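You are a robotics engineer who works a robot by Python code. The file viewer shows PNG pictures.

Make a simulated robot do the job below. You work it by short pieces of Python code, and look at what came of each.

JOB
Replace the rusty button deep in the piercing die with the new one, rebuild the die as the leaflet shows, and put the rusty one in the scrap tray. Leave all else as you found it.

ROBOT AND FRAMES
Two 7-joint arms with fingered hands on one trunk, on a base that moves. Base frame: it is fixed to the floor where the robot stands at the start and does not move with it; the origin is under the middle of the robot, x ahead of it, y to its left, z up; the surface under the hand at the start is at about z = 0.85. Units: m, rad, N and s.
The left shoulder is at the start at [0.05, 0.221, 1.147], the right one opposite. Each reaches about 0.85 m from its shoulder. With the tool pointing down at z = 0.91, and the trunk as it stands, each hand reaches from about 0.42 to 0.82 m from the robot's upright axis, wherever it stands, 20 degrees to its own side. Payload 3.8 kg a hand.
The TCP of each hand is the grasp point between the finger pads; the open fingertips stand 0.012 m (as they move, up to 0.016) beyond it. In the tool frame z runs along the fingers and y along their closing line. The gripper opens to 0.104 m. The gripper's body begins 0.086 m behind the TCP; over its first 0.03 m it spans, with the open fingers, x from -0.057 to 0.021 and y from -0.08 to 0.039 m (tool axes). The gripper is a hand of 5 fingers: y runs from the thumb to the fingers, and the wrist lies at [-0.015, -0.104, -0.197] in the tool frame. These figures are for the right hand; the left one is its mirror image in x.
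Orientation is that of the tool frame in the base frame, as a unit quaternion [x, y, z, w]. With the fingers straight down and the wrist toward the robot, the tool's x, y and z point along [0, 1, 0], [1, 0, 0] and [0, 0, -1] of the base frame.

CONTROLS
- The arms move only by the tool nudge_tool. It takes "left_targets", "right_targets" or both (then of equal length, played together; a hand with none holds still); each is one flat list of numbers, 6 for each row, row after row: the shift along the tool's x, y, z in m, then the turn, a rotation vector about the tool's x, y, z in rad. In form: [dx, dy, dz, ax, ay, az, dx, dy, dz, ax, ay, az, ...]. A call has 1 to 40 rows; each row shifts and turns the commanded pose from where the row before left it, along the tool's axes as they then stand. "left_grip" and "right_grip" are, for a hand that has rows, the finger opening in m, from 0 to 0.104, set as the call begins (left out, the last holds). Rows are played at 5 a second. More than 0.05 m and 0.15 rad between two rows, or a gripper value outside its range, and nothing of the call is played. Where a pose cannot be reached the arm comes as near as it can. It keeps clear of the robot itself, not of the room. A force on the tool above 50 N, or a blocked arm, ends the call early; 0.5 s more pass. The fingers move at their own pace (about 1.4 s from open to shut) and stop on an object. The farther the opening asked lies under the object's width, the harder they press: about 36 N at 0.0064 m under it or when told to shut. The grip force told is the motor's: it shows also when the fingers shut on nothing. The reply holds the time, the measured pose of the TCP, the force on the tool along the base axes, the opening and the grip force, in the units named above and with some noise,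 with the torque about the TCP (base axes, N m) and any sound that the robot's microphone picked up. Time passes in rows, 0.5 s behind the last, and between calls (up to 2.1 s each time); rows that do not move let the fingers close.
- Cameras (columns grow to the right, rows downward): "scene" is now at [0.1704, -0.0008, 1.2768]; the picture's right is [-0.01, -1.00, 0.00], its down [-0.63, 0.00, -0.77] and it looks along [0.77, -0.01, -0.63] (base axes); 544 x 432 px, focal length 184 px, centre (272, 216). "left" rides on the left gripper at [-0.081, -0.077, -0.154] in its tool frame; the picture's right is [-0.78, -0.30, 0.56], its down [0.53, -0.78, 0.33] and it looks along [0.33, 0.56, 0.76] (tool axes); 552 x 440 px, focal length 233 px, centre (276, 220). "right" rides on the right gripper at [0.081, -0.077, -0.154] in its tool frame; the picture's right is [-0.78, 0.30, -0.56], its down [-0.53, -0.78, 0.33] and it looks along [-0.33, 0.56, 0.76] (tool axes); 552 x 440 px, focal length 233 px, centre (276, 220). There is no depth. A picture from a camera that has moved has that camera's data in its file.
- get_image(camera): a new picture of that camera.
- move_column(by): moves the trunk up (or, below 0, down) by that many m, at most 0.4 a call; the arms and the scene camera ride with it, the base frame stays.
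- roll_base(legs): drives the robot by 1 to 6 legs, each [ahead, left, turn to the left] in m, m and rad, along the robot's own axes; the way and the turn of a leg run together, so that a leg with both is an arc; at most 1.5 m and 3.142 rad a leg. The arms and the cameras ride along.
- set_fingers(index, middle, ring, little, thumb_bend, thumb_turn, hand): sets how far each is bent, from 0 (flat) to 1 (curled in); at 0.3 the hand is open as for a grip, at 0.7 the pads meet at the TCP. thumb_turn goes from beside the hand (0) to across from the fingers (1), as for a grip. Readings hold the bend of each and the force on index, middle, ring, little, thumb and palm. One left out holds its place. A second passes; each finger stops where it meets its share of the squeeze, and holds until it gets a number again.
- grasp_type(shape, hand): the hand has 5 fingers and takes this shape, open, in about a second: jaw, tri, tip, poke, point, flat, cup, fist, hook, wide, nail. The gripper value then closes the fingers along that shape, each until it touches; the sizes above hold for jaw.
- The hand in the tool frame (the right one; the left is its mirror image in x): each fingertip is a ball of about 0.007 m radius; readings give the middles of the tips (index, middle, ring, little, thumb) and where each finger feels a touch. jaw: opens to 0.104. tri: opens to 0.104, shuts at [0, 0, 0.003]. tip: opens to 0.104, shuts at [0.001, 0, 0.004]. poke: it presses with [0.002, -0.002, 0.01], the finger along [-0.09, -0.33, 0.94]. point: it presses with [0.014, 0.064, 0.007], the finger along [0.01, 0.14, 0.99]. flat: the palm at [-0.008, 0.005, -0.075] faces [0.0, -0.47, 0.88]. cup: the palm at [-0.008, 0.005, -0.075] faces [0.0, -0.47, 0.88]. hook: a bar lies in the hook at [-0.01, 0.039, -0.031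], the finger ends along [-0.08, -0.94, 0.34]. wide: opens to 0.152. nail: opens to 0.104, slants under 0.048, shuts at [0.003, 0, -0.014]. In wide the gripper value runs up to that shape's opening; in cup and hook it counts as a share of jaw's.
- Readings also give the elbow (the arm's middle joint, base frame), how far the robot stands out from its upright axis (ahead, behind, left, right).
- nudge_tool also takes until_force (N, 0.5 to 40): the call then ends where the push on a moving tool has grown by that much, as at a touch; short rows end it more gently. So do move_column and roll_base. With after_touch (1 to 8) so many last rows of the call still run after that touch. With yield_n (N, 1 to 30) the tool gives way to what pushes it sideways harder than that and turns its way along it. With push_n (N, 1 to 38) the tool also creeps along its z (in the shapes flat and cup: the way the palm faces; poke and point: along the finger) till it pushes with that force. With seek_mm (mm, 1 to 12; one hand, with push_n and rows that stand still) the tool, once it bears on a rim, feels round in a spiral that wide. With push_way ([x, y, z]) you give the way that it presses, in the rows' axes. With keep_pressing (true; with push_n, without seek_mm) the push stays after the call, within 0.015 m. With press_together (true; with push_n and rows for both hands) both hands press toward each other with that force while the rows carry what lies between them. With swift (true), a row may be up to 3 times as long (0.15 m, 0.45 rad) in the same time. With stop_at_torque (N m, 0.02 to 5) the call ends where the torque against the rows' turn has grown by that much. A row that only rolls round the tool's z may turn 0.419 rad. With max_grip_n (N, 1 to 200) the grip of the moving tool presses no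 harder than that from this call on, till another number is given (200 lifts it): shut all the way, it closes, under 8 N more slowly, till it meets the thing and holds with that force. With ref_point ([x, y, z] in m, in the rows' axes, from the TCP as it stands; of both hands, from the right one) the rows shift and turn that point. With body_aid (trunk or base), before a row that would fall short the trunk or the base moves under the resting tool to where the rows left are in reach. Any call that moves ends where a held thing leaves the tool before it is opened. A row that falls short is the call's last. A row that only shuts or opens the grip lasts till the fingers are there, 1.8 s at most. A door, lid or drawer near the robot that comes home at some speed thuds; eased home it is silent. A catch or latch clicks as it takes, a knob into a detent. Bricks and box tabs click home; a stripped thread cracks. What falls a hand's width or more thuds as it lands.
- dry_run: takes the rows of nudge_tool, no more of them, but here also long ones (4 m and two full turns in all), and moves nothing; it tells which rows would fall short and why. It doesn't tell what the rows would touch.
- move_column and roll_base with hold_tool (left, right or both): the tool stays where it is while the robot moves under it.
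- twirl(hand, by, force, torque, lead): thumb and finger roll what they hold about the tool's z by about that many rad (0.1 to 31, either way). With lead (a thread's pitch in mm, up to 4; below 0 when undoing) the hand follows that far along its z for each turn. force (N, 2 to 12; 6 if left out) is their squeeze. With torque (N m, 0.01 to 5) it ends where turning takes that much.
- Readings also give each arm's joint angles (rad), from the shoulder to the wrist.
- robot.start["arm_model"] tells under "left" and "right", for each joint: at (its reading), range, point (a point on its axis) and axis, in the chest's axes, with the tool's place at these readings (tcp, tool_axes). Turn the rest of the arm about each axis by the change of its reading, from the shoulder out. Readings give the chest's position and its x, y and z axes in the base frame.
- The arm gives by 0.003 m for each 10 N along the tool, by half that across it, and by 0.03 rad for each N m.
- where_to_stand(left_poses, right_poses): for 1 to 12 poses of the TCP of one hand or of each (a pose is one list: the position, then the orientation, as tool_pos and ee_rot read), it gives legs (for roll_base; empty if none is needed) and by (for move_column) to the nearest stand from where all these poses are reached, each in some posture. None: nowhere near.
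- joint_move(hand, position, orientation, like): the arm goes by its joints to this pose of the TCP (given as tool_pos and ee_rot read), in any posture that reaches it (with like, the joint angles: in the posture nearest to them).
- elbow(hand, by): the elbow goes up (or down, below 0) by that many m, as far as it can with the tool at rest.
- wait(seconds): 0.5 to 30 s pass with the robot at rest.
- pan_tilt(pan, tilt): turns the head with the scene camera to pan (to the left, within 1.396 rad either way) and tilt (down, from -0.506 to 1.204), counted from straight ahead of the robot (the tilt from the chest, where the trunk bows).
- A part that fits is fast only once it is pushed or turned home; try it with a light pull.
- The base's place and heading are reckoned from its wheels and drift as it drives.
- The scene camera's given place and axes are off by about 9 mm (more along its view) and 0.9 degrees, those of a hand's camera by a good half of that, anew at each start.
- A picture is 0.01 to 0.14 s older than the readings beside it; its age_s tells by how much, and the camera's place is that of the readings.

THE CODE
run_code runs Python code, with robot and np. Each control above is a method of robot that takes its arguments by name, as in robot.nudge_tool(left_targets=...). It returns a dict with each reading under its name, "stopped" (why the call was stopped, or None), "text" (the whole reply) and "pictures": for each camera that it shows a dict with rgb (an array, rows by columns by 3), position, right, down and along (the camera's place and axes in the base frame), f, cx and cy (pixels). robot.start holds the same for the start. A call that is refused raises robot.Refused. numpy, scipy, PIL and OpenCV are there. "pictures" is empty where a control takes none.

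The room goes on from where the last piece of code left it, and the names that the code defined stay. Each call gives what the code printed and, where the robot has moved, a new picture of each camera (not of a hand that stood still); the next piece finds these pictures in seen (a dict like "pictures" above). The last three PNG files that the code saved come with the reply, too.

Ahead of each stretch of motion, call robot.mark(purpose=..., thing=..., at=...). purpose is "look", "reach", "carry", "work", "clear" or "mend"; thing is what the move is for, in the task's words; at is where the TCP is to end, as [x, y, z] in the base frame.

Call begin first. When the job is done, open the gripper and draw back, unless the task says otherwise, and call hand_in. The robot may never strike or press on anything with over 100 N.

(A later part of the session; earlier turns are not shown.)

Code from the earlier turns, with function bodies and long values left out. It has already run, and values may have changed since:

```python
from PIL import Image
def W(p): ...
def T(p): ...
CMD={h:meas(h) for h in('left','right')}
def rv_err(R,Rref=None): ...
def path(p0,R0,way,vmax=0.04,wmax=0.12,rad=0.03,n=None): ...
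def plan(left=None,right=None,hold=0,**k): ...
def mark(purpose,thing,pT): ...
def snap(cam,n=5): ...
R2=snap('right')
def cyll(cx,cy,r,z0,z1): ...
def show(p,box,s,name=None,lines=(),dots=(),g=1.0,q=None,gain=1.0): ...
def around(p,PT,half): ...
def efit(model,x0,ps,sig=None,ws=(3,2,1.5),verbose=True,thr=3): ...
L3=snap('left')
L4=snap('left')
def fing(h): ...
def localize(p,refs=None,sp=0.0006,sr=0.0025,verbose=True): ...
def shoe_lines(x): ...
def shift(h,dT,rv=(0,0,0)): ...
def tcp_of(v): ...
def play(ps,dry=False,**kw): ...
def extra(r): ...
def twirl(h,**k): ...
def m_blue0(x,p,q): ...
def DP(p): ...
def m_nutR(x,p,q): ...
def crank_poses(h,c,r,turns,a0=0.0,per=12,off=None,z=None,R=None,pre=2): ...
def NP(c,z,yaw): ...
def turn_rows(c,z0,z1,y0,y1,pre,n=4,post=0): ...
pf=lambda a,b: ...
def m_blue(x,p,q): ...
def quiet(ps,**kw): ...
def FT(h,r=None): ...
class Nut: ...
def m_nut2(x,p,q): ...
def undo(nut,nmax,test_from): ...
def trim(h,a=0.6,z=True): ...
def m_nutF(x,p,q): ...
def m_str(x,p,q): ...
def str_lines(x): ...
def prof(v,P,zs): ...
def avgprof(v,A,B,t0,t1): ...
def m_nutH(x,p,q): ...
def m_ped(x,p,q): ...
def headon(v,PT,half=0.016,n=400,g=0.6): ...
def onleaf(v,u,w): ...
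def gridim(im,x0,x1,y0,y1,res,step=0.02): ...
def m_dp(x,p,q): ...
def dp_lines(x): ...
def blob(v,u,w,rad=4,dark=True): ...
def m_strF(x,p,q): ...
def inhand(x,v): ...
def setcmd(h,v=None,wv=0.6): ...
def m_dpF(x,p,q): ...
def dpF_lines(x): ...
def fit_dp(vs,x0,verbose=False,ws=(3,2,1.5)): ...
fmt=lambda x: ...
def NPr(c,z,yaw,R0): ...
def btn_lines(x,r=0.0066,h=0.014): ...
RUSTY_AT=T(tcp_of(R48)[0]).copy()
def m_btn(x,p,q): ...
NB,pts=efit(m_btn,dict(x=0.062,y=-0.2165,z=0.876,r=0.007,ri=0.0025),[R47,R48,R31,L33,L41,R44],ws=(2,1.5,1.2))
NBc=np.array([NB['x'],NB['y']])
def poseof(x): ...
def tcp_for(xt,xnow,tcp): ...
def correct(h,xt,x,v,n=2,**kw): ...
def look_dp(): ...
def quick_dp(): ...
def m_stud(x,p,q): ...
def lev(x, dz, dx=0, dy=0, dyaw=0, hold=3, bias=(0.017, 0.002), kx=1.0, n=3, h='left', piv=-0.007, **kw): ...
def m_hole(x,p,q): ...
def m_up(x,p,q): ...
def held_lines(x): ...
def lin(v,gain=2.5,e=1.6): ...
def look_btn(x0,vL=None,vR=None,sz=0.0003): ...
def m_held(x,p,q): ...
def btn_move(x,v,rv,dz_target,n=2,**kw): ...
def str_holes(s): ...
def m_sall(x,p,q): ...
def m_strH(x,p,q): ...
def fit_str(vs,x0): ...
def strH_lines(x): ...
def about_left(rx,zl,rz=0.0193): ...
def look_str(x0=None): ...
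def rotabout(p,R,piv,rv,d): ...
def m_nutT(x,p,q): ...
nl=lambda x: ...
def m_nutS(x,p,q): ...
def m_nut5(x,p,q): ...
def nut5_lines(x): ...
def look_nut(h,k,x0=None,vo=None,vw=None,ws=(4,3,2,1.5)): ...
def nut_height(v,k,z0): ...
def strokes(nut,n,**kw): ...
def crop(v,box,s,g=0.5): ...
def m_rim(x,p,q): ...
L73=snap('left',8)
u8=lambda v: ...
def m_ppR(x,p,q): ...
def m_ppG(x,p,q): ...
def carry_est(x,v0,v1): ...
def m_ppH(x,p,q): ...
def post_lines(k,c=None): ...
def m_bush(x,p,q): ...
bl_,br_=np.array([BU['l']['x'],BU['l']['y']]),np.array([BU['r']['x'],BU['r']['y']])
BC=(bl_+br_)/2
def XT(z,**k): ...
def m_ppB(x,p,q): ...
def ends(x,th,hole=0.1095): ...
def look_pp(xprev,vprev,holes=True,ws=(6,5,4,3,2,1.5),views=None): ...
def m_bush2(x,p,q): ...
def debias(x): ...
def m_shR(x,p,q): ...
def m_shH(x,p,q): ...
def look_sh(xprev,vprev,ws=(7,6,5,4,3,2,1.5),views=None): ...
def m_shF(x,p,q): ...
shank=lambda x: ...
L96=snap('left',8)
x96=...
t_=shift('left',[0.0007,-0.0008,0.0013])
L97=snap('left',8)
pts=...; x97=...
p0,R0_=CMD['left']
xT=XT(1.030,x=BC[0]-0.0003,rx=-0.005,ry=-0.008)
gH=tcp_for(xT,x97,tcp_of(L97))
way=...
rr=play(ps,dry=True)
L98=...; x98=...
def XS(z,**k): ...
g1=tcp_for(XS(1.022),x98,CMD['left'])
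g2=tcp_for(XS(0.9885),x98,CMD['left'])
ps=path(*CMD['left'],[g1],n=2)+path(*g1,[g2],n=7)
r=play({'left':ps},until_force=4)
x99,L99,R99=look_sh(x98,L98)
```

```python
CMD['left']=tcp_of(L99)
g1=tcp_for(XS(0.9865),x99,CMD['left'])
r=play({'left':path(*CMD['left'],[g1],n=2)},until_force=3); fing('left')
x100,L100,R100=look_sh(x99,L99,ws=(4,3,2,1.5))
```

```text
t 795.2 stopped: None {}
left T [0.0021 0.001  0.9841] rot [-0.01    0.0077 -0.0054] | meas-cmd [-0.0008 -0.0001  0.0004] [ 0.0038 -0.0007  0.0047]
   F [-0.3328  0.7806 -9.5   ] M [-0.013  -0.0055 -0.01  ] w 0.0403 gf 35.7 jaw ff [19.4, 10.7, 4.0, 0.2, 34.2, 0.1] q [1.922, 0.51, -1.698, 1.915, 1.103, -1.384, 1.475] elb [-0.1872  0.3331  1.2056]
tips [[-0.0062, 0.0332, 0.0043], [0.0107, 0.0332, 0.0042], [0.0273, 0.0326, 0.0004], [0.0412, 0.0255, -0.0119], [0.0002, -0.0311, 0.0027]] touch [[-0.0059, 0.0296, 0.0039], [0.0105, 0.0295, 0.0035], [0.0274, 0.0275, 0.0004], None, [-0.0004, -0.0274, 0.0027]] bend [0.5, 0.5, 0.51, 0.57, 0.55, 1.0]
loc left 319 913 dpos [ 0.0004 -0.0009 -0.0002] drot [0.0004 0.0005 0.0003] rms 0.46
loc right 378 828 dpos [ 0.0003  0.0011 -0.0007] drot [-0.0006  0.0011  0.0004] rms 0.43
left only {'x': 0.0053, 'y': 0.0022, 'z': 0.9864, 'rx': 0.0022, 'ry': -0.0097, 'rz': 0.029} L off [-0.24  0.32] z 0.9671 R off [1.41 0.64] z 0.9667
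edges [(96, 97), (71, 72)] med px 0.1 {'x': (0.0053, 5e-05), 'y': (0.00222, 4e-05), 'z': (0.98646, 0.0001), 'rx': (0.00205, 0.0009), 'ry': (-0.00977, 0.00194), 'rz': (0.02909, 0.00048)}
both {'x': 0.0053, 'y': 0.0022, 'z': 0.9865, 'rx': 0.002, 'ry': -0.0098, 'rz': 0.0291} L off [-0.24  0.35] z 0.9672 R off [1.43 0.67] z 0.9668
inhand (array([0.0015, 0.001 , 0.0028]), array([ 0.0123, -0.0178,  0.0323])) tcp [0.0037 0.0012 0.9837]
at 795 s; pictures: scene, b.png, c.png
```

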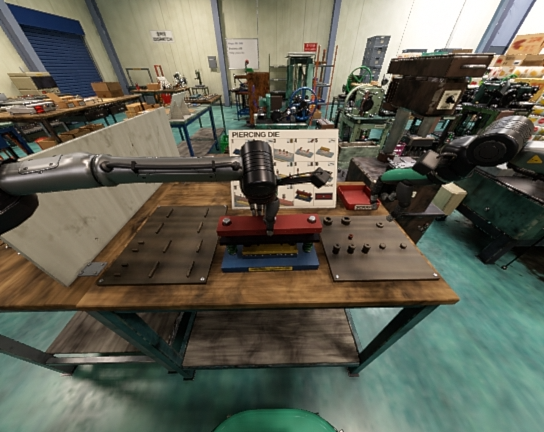

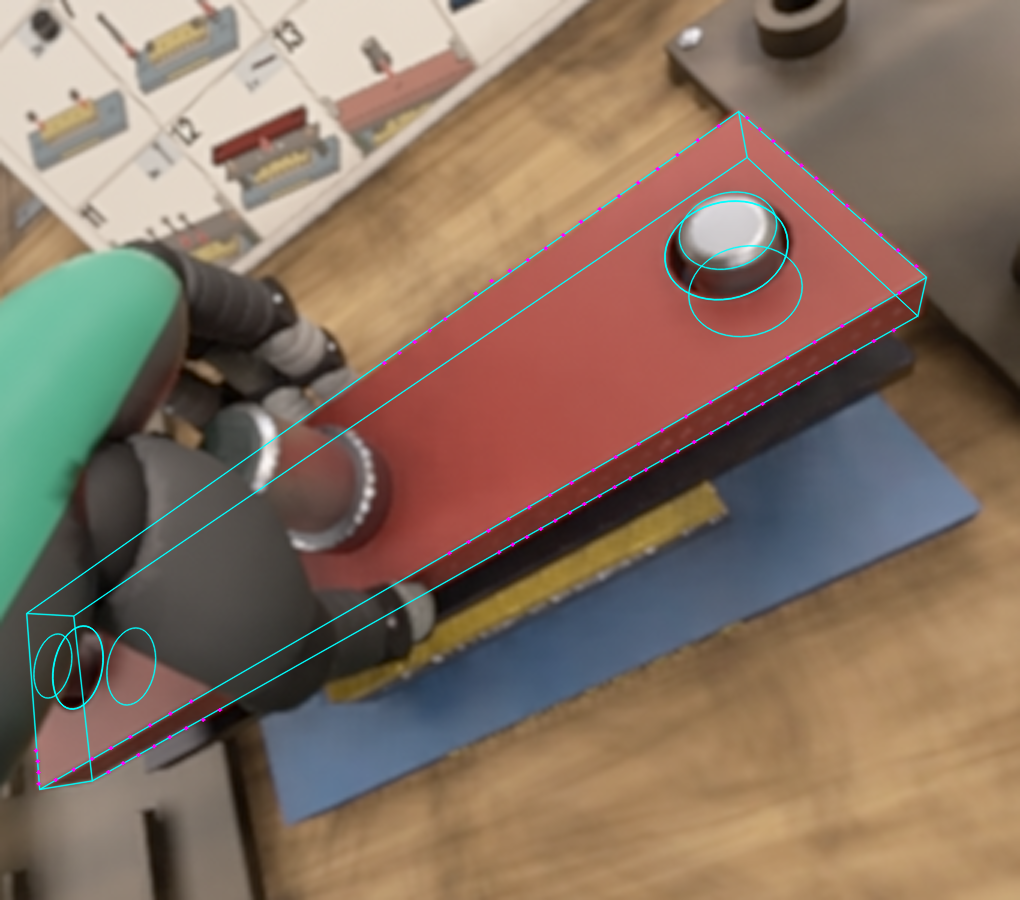

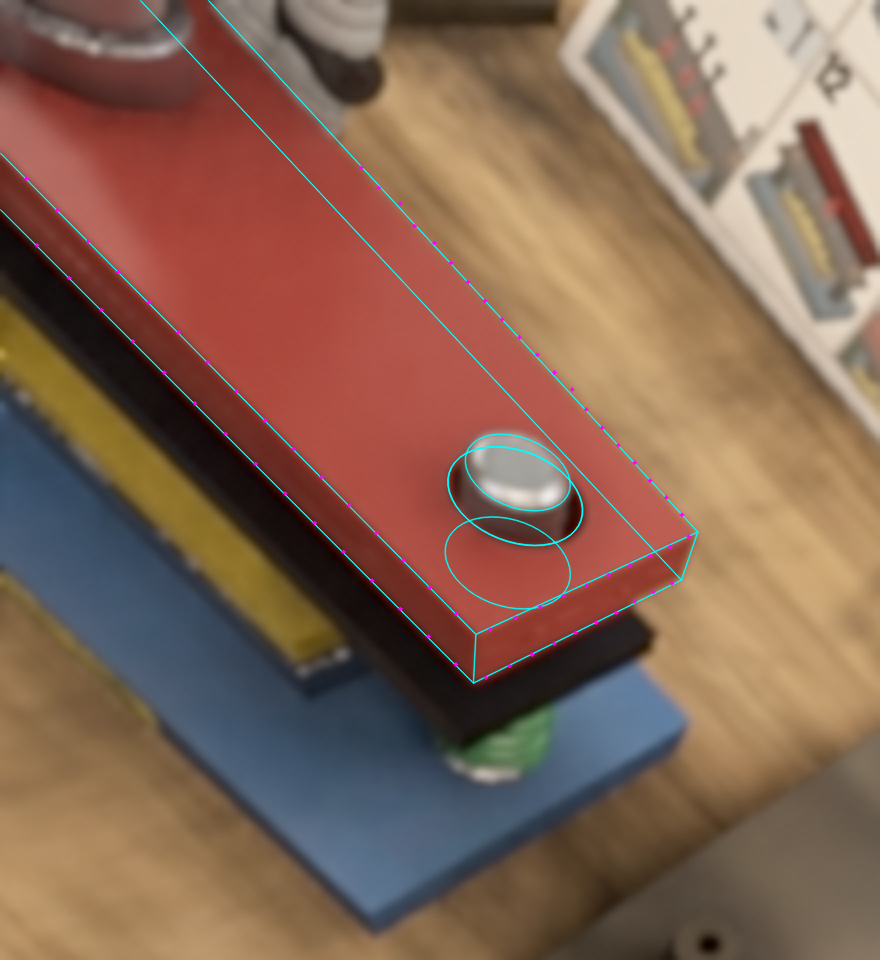

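```python
CMD['left']=tcp_of(L100); p,R=CMD['left']
pivL=W([*bl_,0.967])
ps=[rotabout(p,R,p+[0,0,-0.016],[-0.004,0,0],[0,0,0])]
def pose_(dyaw,drx,dz):
    q_=rotabout(p,R,pivL,[0,0,dyaw],[0,0,0]); return rotabout(*q_,q_[0]+[0,0,-0.016],[drx,0,0],[0,0,dz])
ps=[pose_(-0.005,-0.004,-0.0003),pose_(-0.008,-0.008,-0.0010),pose_(-0.008,-0.012,-0.0020),pose_(-0.008,-0.012,-0.0026)]
r=play({'left':ps},until_force=3); fing('left')
x101,L101,R101=look_sh(x100,L100,ws=(4,3,2,1.5))
```

```text
t 796.1 stopped: None {}
left T [0.0026 0.0006 0.9816] rot [-0.0184  0.0093 -0.0181] | meas-cmd [-0.0002 -0.0008  0.0005] [ 0.0039  0.0014 -0.0069]
   F [ 0.3348  0.2965 -8.8   ] M [-0.0205 -0.0241 -0.02  ] w 0.0402 gf 35.8 jaw ff [19.3, 10.7, 4.2, 0.4, 34.4, 0.1] q [1.915, 0.522, -1.698, 1.925, 1.1, -1.368, 1.468] elb [-0.1888  0.3374  1.2025]
tips [[-0.0062, 0.0332, 0.0043], [0.0107, 0.0332, 0.0042], [0.0273, 0.0326, 0.0004], [0.0412, 0.0255, -0.0119], [0.0002, -0.0311, 0.0027]] touch [[-0.0066, 0.0291, 0.0041], [0.0111, 0.0285, 0.0039], [0.0282, 0.0273, 0.0], [0.0458, 0.0263, -0.0042], [-0.0004, -0.0269, 0.0028]] bend [0.5, 0.5, 0.51, 0.57, 0.55, 1.0]
loc left 312 908 dpos [ 0.0003 -0.0002  0.0002] drot [-0.0001 -0.0024 -0.0003] rms 0.47
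loc right 389 828 dpos [ 0.0004  0.001  -0.0006] drot [-0.0007  0.0013  0.0004] rms 0.42
left only {'x': 0.0038, 'y': 0.0022, 'z': 0.9839, 'rx': -0.0017, 'ry': -0.0066, 'rz': 0.0145} L off [-0.19  0.26] z 0.9642 R off [-1.7   0.51] z 0.9646
edges [(96, 97), (70, 72)] med px 0.1 {'x': (0.00382, 5e-05), 'y': (0.0023, 4e-05), 'z': (0.98398, 0.0001), 'rx': (-0.00365, 0.00089), 'ry': (-0.00309, 0.00189), 'rz': (0.01398, 0.00047)}
both {'x': 0.0038, 'y': 0.0023, 'z': 0.984, 'rx': -0.0036, 'ry': -0.0031, 'rz': 0.014} L off [-0.2   0.35] z 0.9641 R off [-1.83  0.6 ] z 0.9649
inhand (array([0.0016, 0.001 , 0.0026]), array([ 0.0156, -0.0137,  0.0314])) tcp [0.0022 0.0013 0.9814]
at 796 s; pictures: scene, b.png, c.png
```

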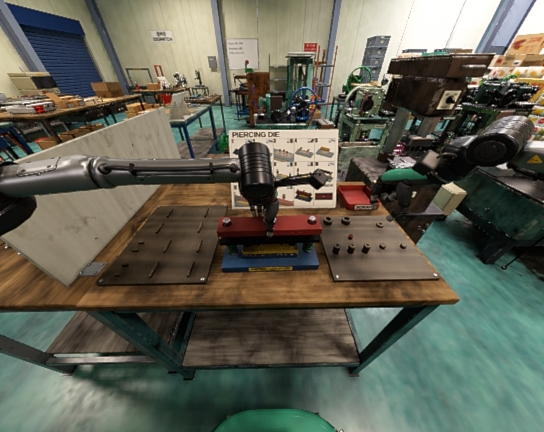

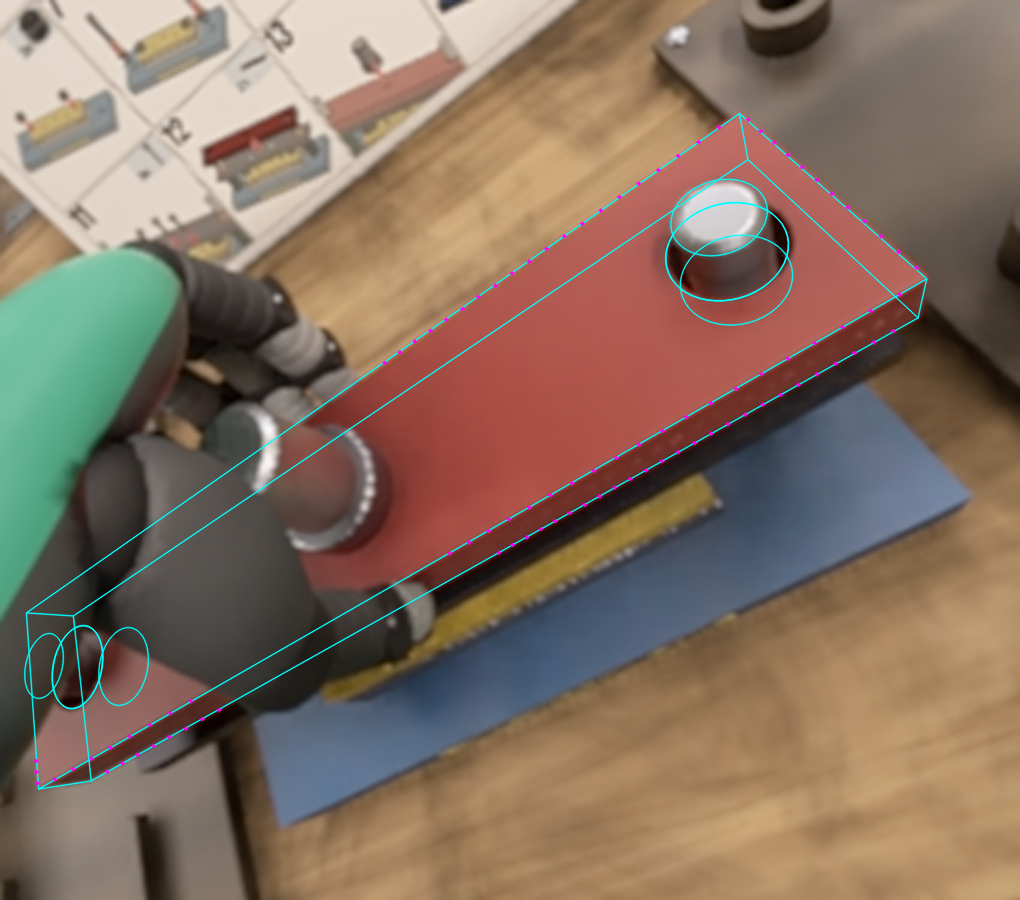

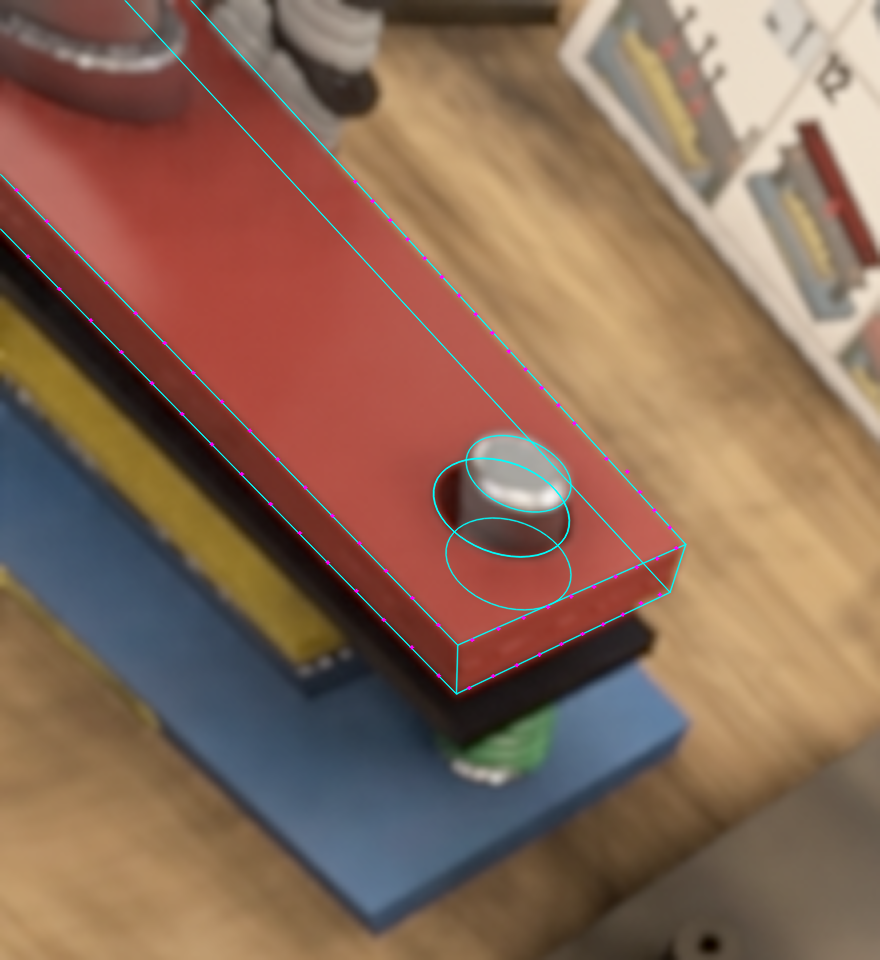

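```python
CMD['left']=tcp_of(L101); p,R=CMD['left']
ps=[pose_(0.0,0,-0.0008),pose_(0.002,0,-0.0014),pose_(0.004,0,-0.0016),pose_(0.006,0.001,-0.0018),pose_(0.0075,0.002,-0.0022),pose_(0.0075,0.003,-0.0030),pose_(0.0075,0.003,-0.0030)]
r=play({'left':ps},until_force=4); fing('left')
x102,L102,R102=look_sh(x101,L101,ws=(6,5,4,3,2,1.5))
```

```text
t 797.7 stopped: None {}
left T [0.0033 0.0013 0.9784] rot [-0.0195  0.011  -0.0081] | meas-cmd [ 0.0003  0.0001 -0.    ] [-0.0032  0.0007  0.0018]
   F [-0.7432 -0.24   -9.7   ] M [ 0.013   0.0055 -0.01  ] w 0.0402 gf 35.4 jaw ff [19.0, 10.8, 4.6, 0.6, 34.7, 0.1] q [1.909, 0.52, -1.7, 1.922, 1.094, -1.372, 1.477] elb [-0.1887  0.3403  1.2041]
tips [[-0.0062, 0.0332, 0.0043], [0.0107, 0.0332, 0.0042], [0.0263, 0.0331, -0.0001], [0.0412, 0.0255, -0.0119], [0.0002, -0.0311, 0.0027]] touch [[-0.0064, 0.0293, 0.0037], [0.0108, 0.0291, 0.0044], [0.0271, 0.0281, 0.0002], [0.046, 0.0279, -0.0058], [0.0005, -0.0268, 0.0021]] bend [0.5, 0.5, 0.51, 0.57, 0.55, 1.0]
loc left 315 863 dpos [ 0.0003 -0.0001 -0.0008] drot [-0.0015 -0.0001  0.0006] rms 0.48
loc right 390 828 dpos [ 0.0004  0.001  -0.0007] drot [-0.0006  0.0011  0.0003] rms 0.43
left only {'x': 0.0046, 'y': 0.0026, 'z': 0.9809, 'rx': -0.0067, 'ry': -0.004, 'rz': 0.0192} L off [0.02 0.56] z 0.9607 R off [-0.49  0.83] z 0.9622
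edges [(96, 97), (70, 72)] med px 0.1 {'x': (0.00457, 5e-05), 'y': (0.00268, 4e-05), 'z': (0.98098, 0.00011), 'rx': (-0.00816, 0.00098), 'ry': (-0.00198, 0.00186), 'rz': (0.01876, 0.0005)}
both {'x': 0.0046, 'y': 0.0027, 'z': 0.981, 'rx': -0.0082, 'ry': -0.002, 'rz': 0.0188} L off [0.01 0.64] z 0.9606 R off [-0.58  0.91] z 0.9624
inhand (array([0.0016, 0.0011, 0.0025]), array([ 0.0109, -0.0143,  0.0269])) tcp [0.003  0.0016 0.9785]
at 798 s; pictures: scene, b.png, c.png
```

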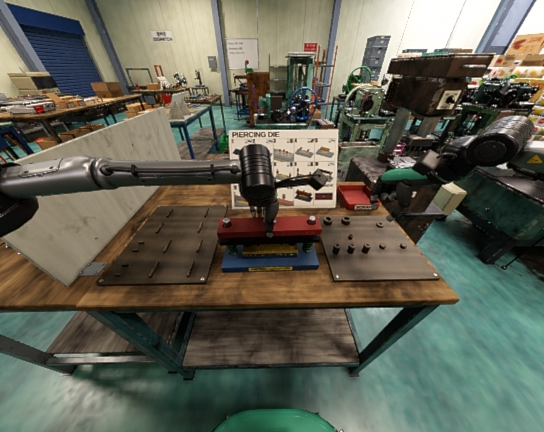

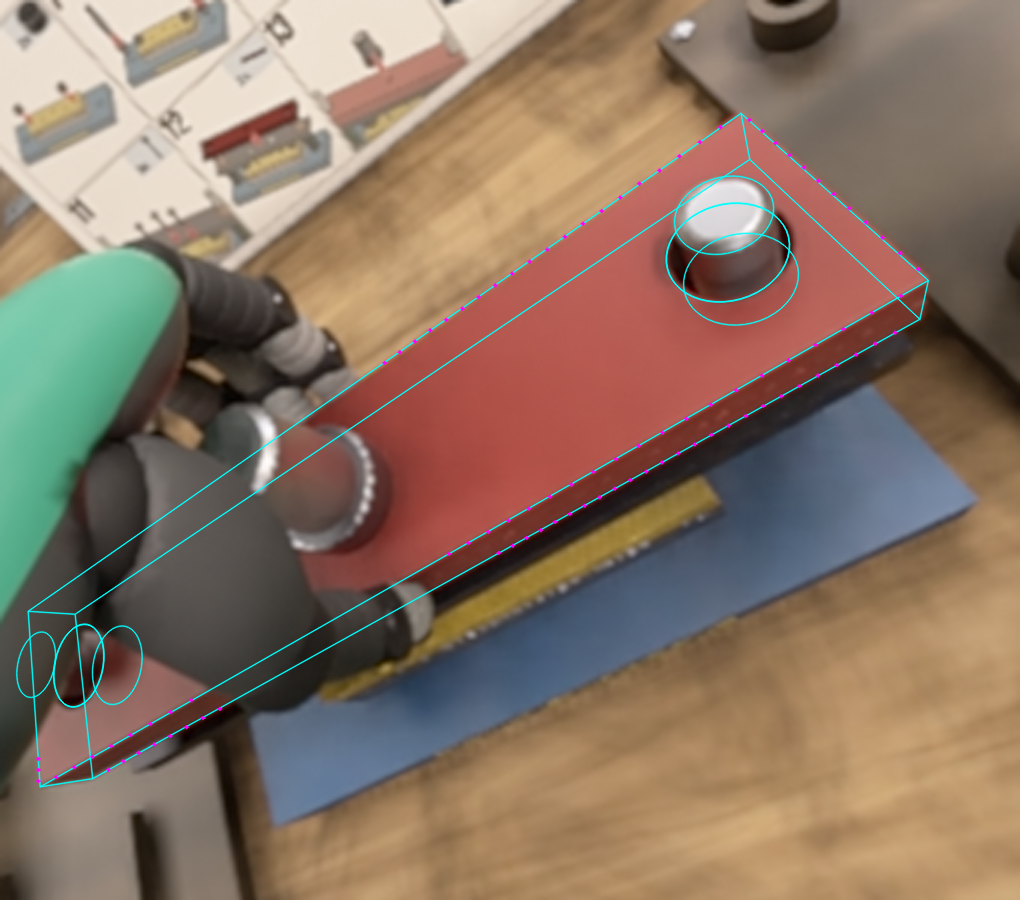

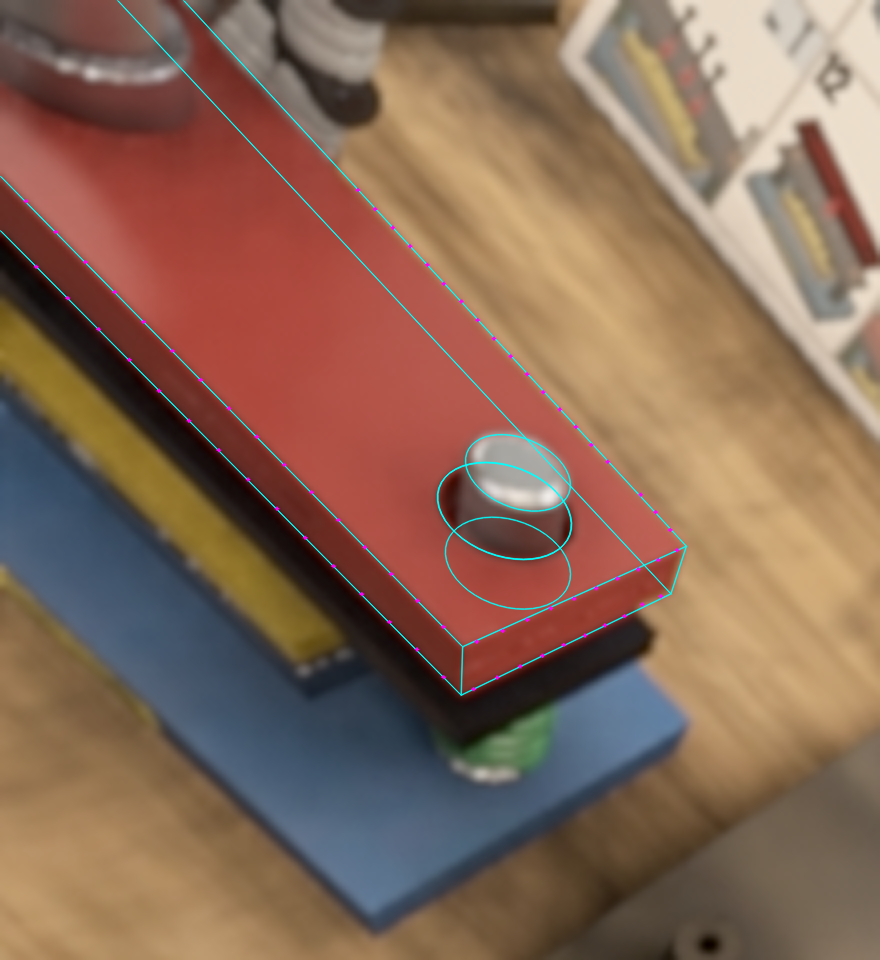

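```python
p,R=CMD['left']
ps=[rotabout(p,R,p+[0,0,-0.016],[0.003*min(1,i/3),0,0],[0.0001,-0.0002,-0.0015*i]) for i in range(1,7)]
r=play({'left':ps+[ps[-1]]*2},until_force=3); fing('left')
x103,L103,R103=look_sh(x102,L102,ws=(6,5,4,3,2,1.5))
```

```text
t 799.5 stopped: None {'left_mean force': [0.23, 0.18, -9.18], 'right_mean force': [-0.0, -0.01, -0.03]}
left T [ 0.003  -0.      0.9707] rot [-0.0195  0.011  -0.0081] | meas-cmd [-0.0001 -0.001   0.0013] [-0.0062  0.0007  0.0018]
   F [ 0.4074 -0.595  -8.4   ] M [0.0037 0.0093 0.    ] w 0.0402 gf 35.8 jaw ff [19.0, 10.6, 4.6, 0.6, 34.8, 0.0] q [1.894, 0.518, -1.71, 1.922, 1.075, -1.363, 1.485] elb [-0.1872  0.3346  1.197 ]
tips [[-0.0062, 0.0332, 0.0043], [0.0107, 0.0332, 0.0042], [0.0263, 0.0331, -0.0001], [0.0412, 0.0255, -0.0119], [0.0002, -0.0311, 0.0027]] touch [[-0.0067, 0.0294, 0.0033], [0.0107, 0.0287, 0.0044], [0.0266, 0.0282, 0.0002], [0.0461, 0.0278, -0.0051], [-0.0003, -0.0275, 0.0026]] bend [0.5, 0.5, 0.51, 0.57, 0.55, 1.0]
loc left 334 864 dpos [-0.0007 -0.      0.0004] drot [-0.0006 -0.0005 -0.0014] rms 0.48
loc right 446 828 dpos [ 0.0004  0.001  -0.0006] drot [-0.0007  0.0013  0.0003] rms 0.42
left only {'x': 0.0049, 'y': 0.0026, 'z': 0.9724, 'rx': -0.0032, 'ry': -0.004, 'rz': 0.0192} L off [0.36 0.62] z 0.9525 R off [-0.14  0.89] z 0.9532
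edges [(95, 97), (71, 72)] med px 0.1 {'x': (0.00493, 5e-05), 'y': (0.00265, 4e-05), 'z': (0.97242, 0.00011), 'rx': (-0.0041, 0.00102), 'ry': (-0.00196, 0.00191), 'rz': (0.01887, 0.0005)}
both {'x': 0.0049, 'y': 0.0026, 'z': 0.9724, 'rx': -0.0041, 'ry': -0.002, 'rz': 0.0189} L off [0.36 0.68] z 0.9525 R off [-0.21  0.95] z 0.9534
inhand (array([0.0015, 0.0011, 0.0026]), array([ 0.015 , -0.0141,  0.027 ])) tcp [0.0034 0.0015 0.9699]
at 800 s; pictures: scene, left, b.png, c.png
```

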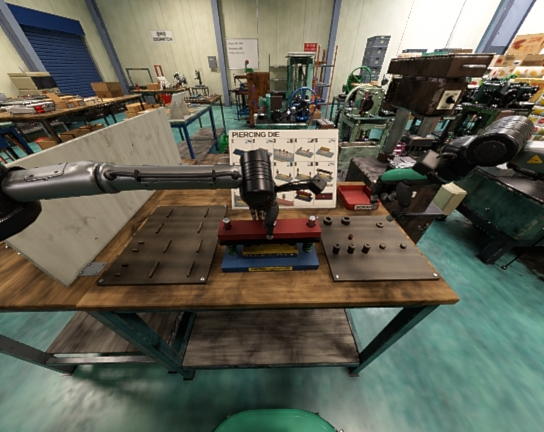

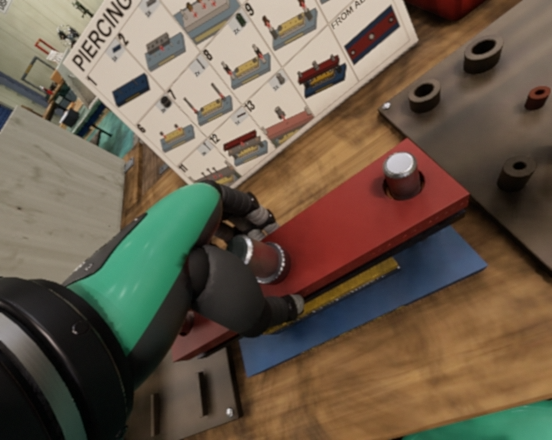

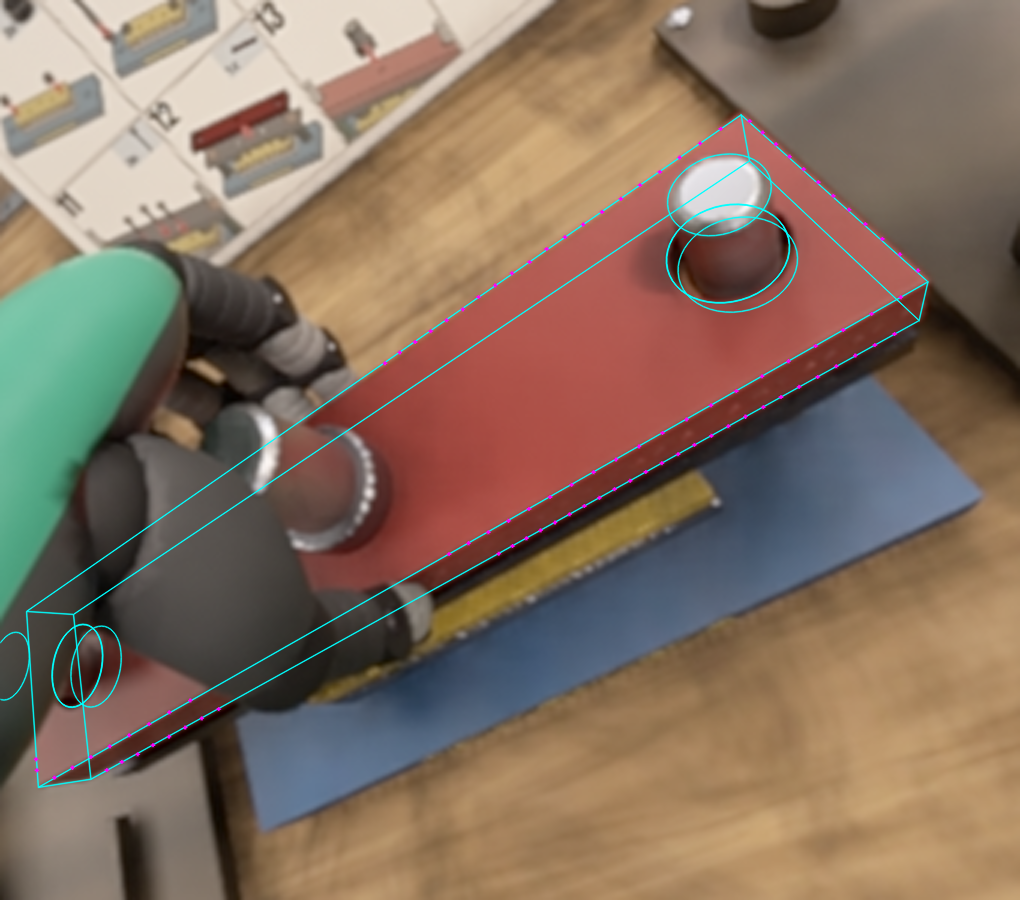

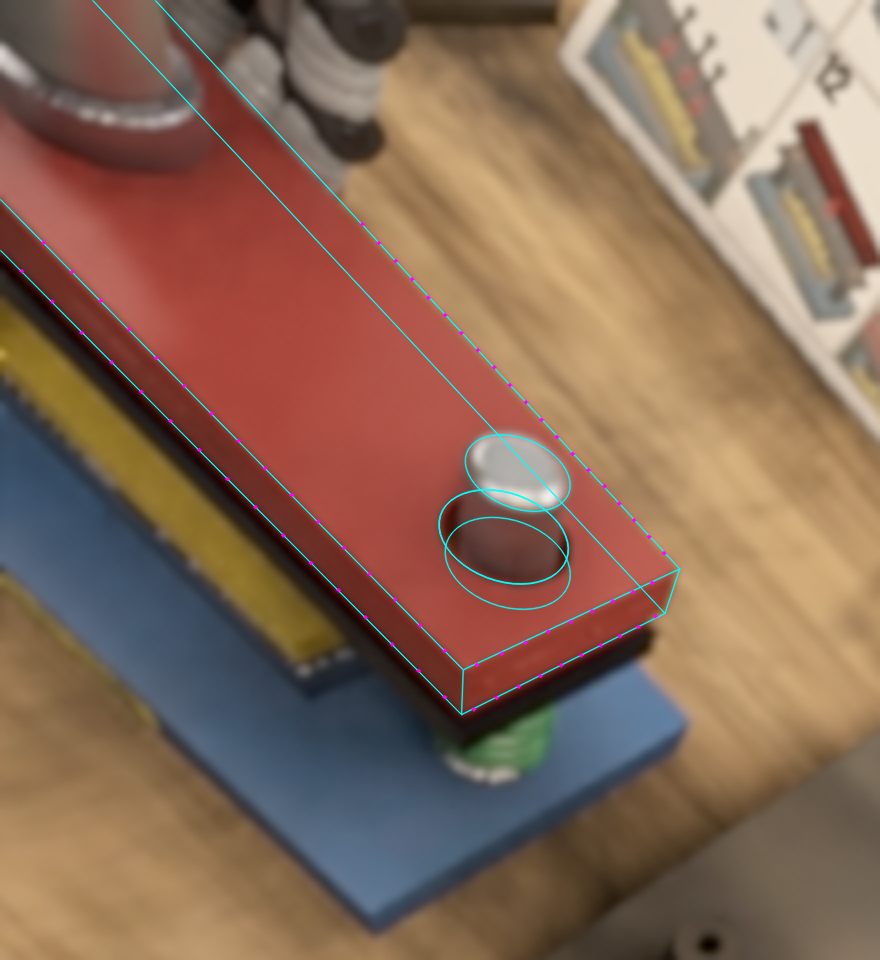

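```python
p,R=CMD['left']
ps=[rotabout(p,R,p,[0,0,0],[0,0,-0.0016*i]) for i in range(1,10)]
r=play({'left':ps+[ps[-1]]*2},until_force=9); fing('left')
x104,L104,R104=look_sh(x103,L103,ws=(6,5,4,3,2,1.5))
# the seated shoe as first found
for vl,vr in ((L3,R2),(L4,R2)):
    localize(vl,verbose=False); localize(vr,verbose=False)
    xx,_=efit(m_shH,dict(x=0.0018,y=0.003,z=0.963,rx=0,ry=-0.005,rz=0),[lin(vl,3),lin(vr,3)],sig=dict(x=.002,y=.002,z=.002,rx=.03,ry=.03,rz=.03),ws=(5,4,3,2,1.5),thr=0.4); print('as found',fmt(xx))
```

```text
t 802.1 stopped: stopped in row 10 (left hand): the force on the tool changed by as much as was asked; the commanded pose now lies on the row's line, as far along as the tool got {}
left T [0.0032 0.0002 0.961 ] rot [-0.0178  0.0121 -0.0081] | meas-cmd [ 0.0001 -0.0008  0.    ] [-0.0045  0.0018  0.0018]
   F [-0.1482  0.1674 -5.5   ] M [ 0.0316 -0.0019  0.02  ] w 0.0402 gf 35.8 jaw ff [18.9, 10.9, 4.6, 0.8, 35.0, 0.0] q [1.874, 0.515, -1.717, 1.92, 1.052, -1.358, 1.494] elb [-0.1886  0.3334  1.1913]
tips [[-0.0062, 0.0332, 0.0043], [0.0107, 0.0332, 0.0042], [0.0263, 0.0331, -0.0001], [0.0412, 0.0255, -0.0119], [0.0002, -0.0311, 0.0027]] touch [[-0.006, 0.029, 0.003], [0.0113, 0.0293, 0.0035], [0.0269, 0.0278, -0.0001], [0.0438, 0.0271, -0.0062], [0.0005, -0.027, 0.0025]] bend [0.5, 0.5, 0.51, 0.57, 0.55, 1.0]
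loc left 344 803 dpos [ 0.0003  0.0007 -0.0005] drot [0.001  0.     0.0006] rms 0.48
loc right 429 833 dpos [ 0.0004  0.0009 -0.0007] drot [-0.0006  0.0013  0.0004] rms 0.41
left only {'x': 0.0044, 'y': 0.0018, 'z': 0.9634, 'rx': 0.0001, 'ry': -0.0033, 'rz': 0.0191} L off [-0.16 -0.06] z 0.9439 R off [-0.68  0.2 ] z 0.9439
edges [(93, 97), (70, 72)] med px 0.1 {'x': (0.0044, 5e-05), 'y': (0.0019, 5e-05), 'z': (0.96341, 0.00011), 'rx': (-0.00077, 0.00098), 'ry': (-0.00197, 0.00198), 'rz': (0.01886, 0.00052)}
both {'x': 0.0044, 'y': 0.0019, 'z': 0.9634, 'rx': -0.0008, 'ry': -0.002, 'rz': 0.0189} L off [-0.17 -0.  ] z 0.9438 R off [-0.74  0.26] z 0.944
inhand (array([0.0015, 0.001 , 0.0028]), array([ 0.0171, -0.0138,  0.0271])) tcp [0.0029 0.0008 0.9607]
edges [(91, 97), (69, 72)] med px 0.1 {'x': (0.00241, 0.00012), 'y': (0.0029, 5e-05), 'z': (0.96315, 0.00034), 'rx': (-0.00296, 0.00295), 'ry': (-0.00382, 0.00202), 'rz': (-0.00137, 0.00101)}
as found {'x': 0.0024, 'y': 0.0029, 'z': 0.9632, 'rx': -0.003, 'ry': -0.0038, 'rz': -0.0014}
edges [(87, 97), (70, 72)] med px 0.14 {'x': (0.00147, 6e-05), 'y': (0.00293, 4e-05), 'z': (0.96403, 0.00015), 'rx': (0.00325, 0.00131), 'ry': (-0.00571, 0.0023), 'rz': (0.00195, 0.00061)}
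as found {'x': 0.0015, 'y': 0.0029, 'z': 0.964, 'rx': 0.0032, 'ry': -0.0057, 'rz': 0.002}
at 802 s; pictures: scene, left, b.png, c.png
```

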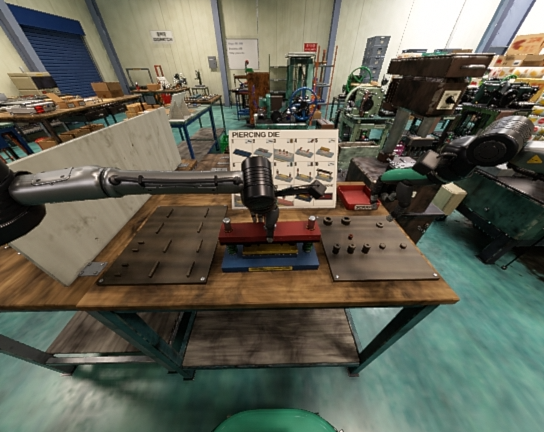

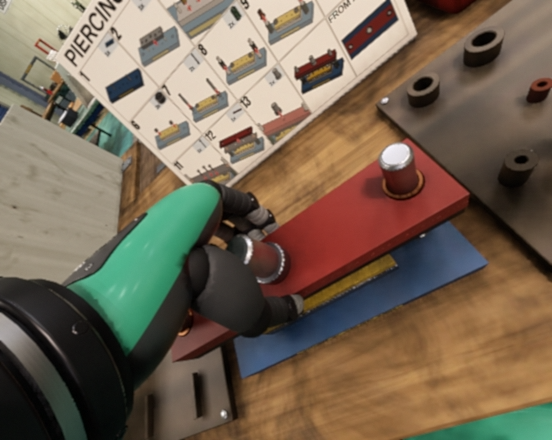

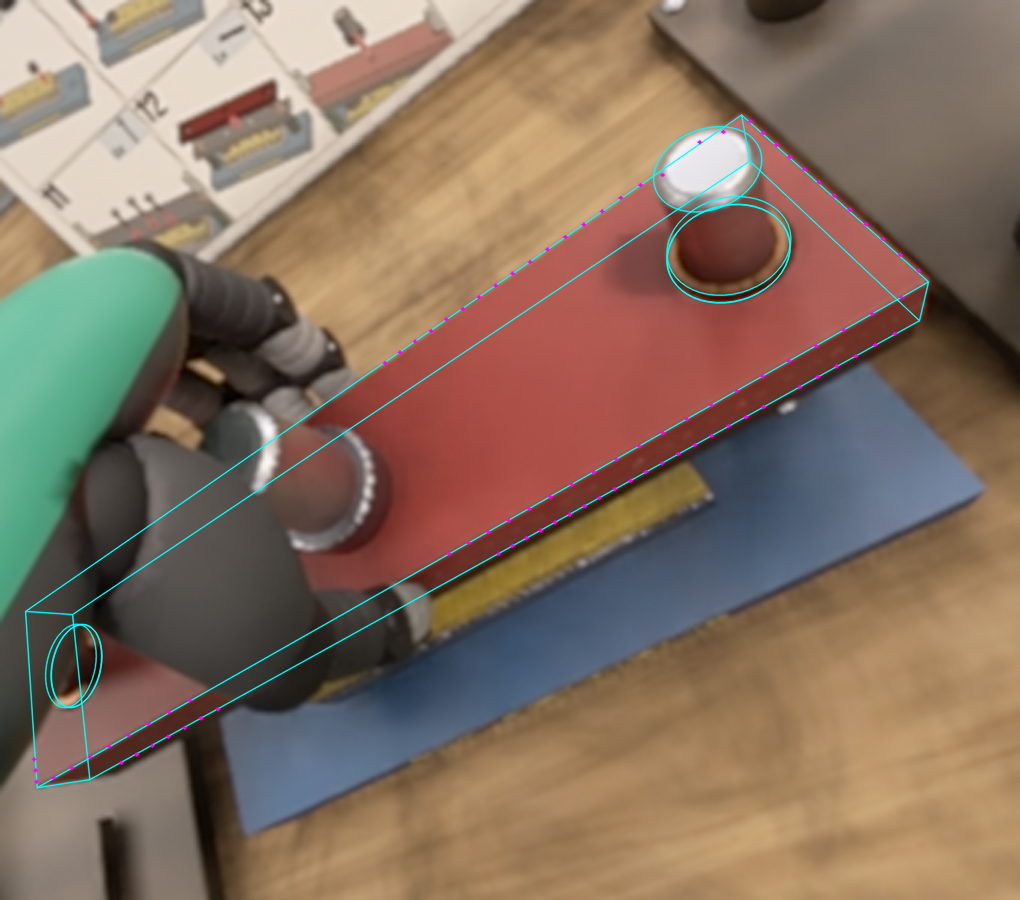

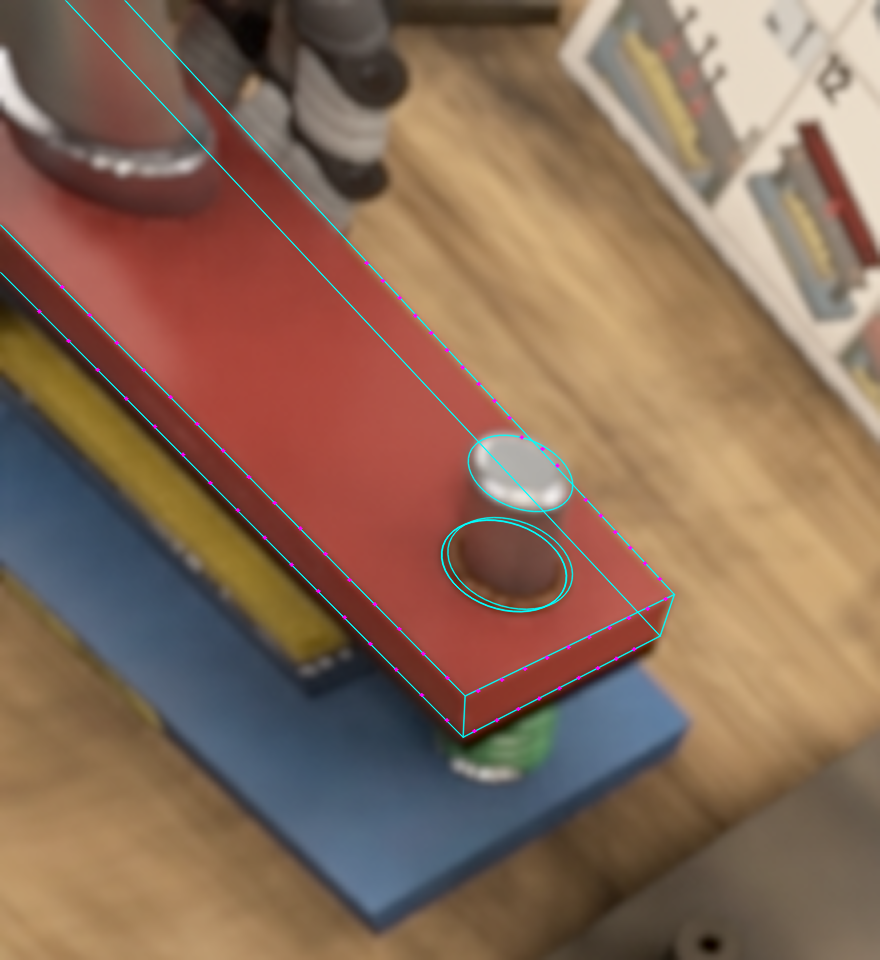

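```python
mark('clear','red top shoe',[0.0,0.29,1.04])
CMD['left']=tcp_of(L104)
t_=shift('left',[0,0,-0.001])
r=play({'left':[t_]*2},left_grip=0.074)
L105=snap('left',8); R105=snap('right',8); localize(L105); localize(R105)
print(NB,NBc,RUSTY_AT)
bc=[0.063,-0.260,0.872]
A=[show(v,around(v,bc,22),10,g=0.7,lines=L) for v in (R105,L73) for L in ([],cyll(0.063,-0.260,0.0068,0.862,0.877))]
Image.fromarray(np.vstack([np.hstack(A[:2]),np.hstack(A[2:])])).save('a.png')
Image.fromarray(np.hstack([show(L73,(190,0,350,110),5,g=0.8),show(L98,(392,0,552,110),5,g=0.8)])).save('b.png')
S105=snap('scene',8); show(S105,(310,165,400,235),10,'c.png',g=0.8)
```

```text
t 804.3 stopped: None {}
left T [0.0041 0.0015 0.9593] rot [-0.0195  0.011  -0.0054] | meas-cmd [ 0.0012  0.0006 -0.0004] [-0.0015 -0.0007  0.0029]
   F [0.6131 0.1845 0.1   ] M [-0.0149 -0.0371 -0.02  ] w 0.0745 gf 0.0 jaw ff [0.1, 0.0, 0.1, 0.0, 0.0, 0.0] q [1.869, 0.518, -1.719, 1.92, 1.045, -1.353, 1.494] elb [-0.1859  0.3364  1.1871]
loc left 334 806 dpos [ 0.0005 -0.0003 -0.0002] drot [ 0.0007 -0.0001 -0.0027] rms 0.48
loc right 420 833 dpos [ 0.0004  0.0009 -0.0006] drot [-0.0006  0.0013  0.0004] rms 0.42
{'x': np.float64(0.06224452597898679), 'y': np.float64(-0.21656720132712654), 'z': np.float64(0.8760945637053562), 'r': np.float64(0.006973844705764886), 'ri': np.float64(0.002697145109270842)} [ 0.0622 -0.2166] [ 0.0615 -0.26    0.8756]
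at 804 s; pictures: scene, left, a.png, b.png, c.png
```

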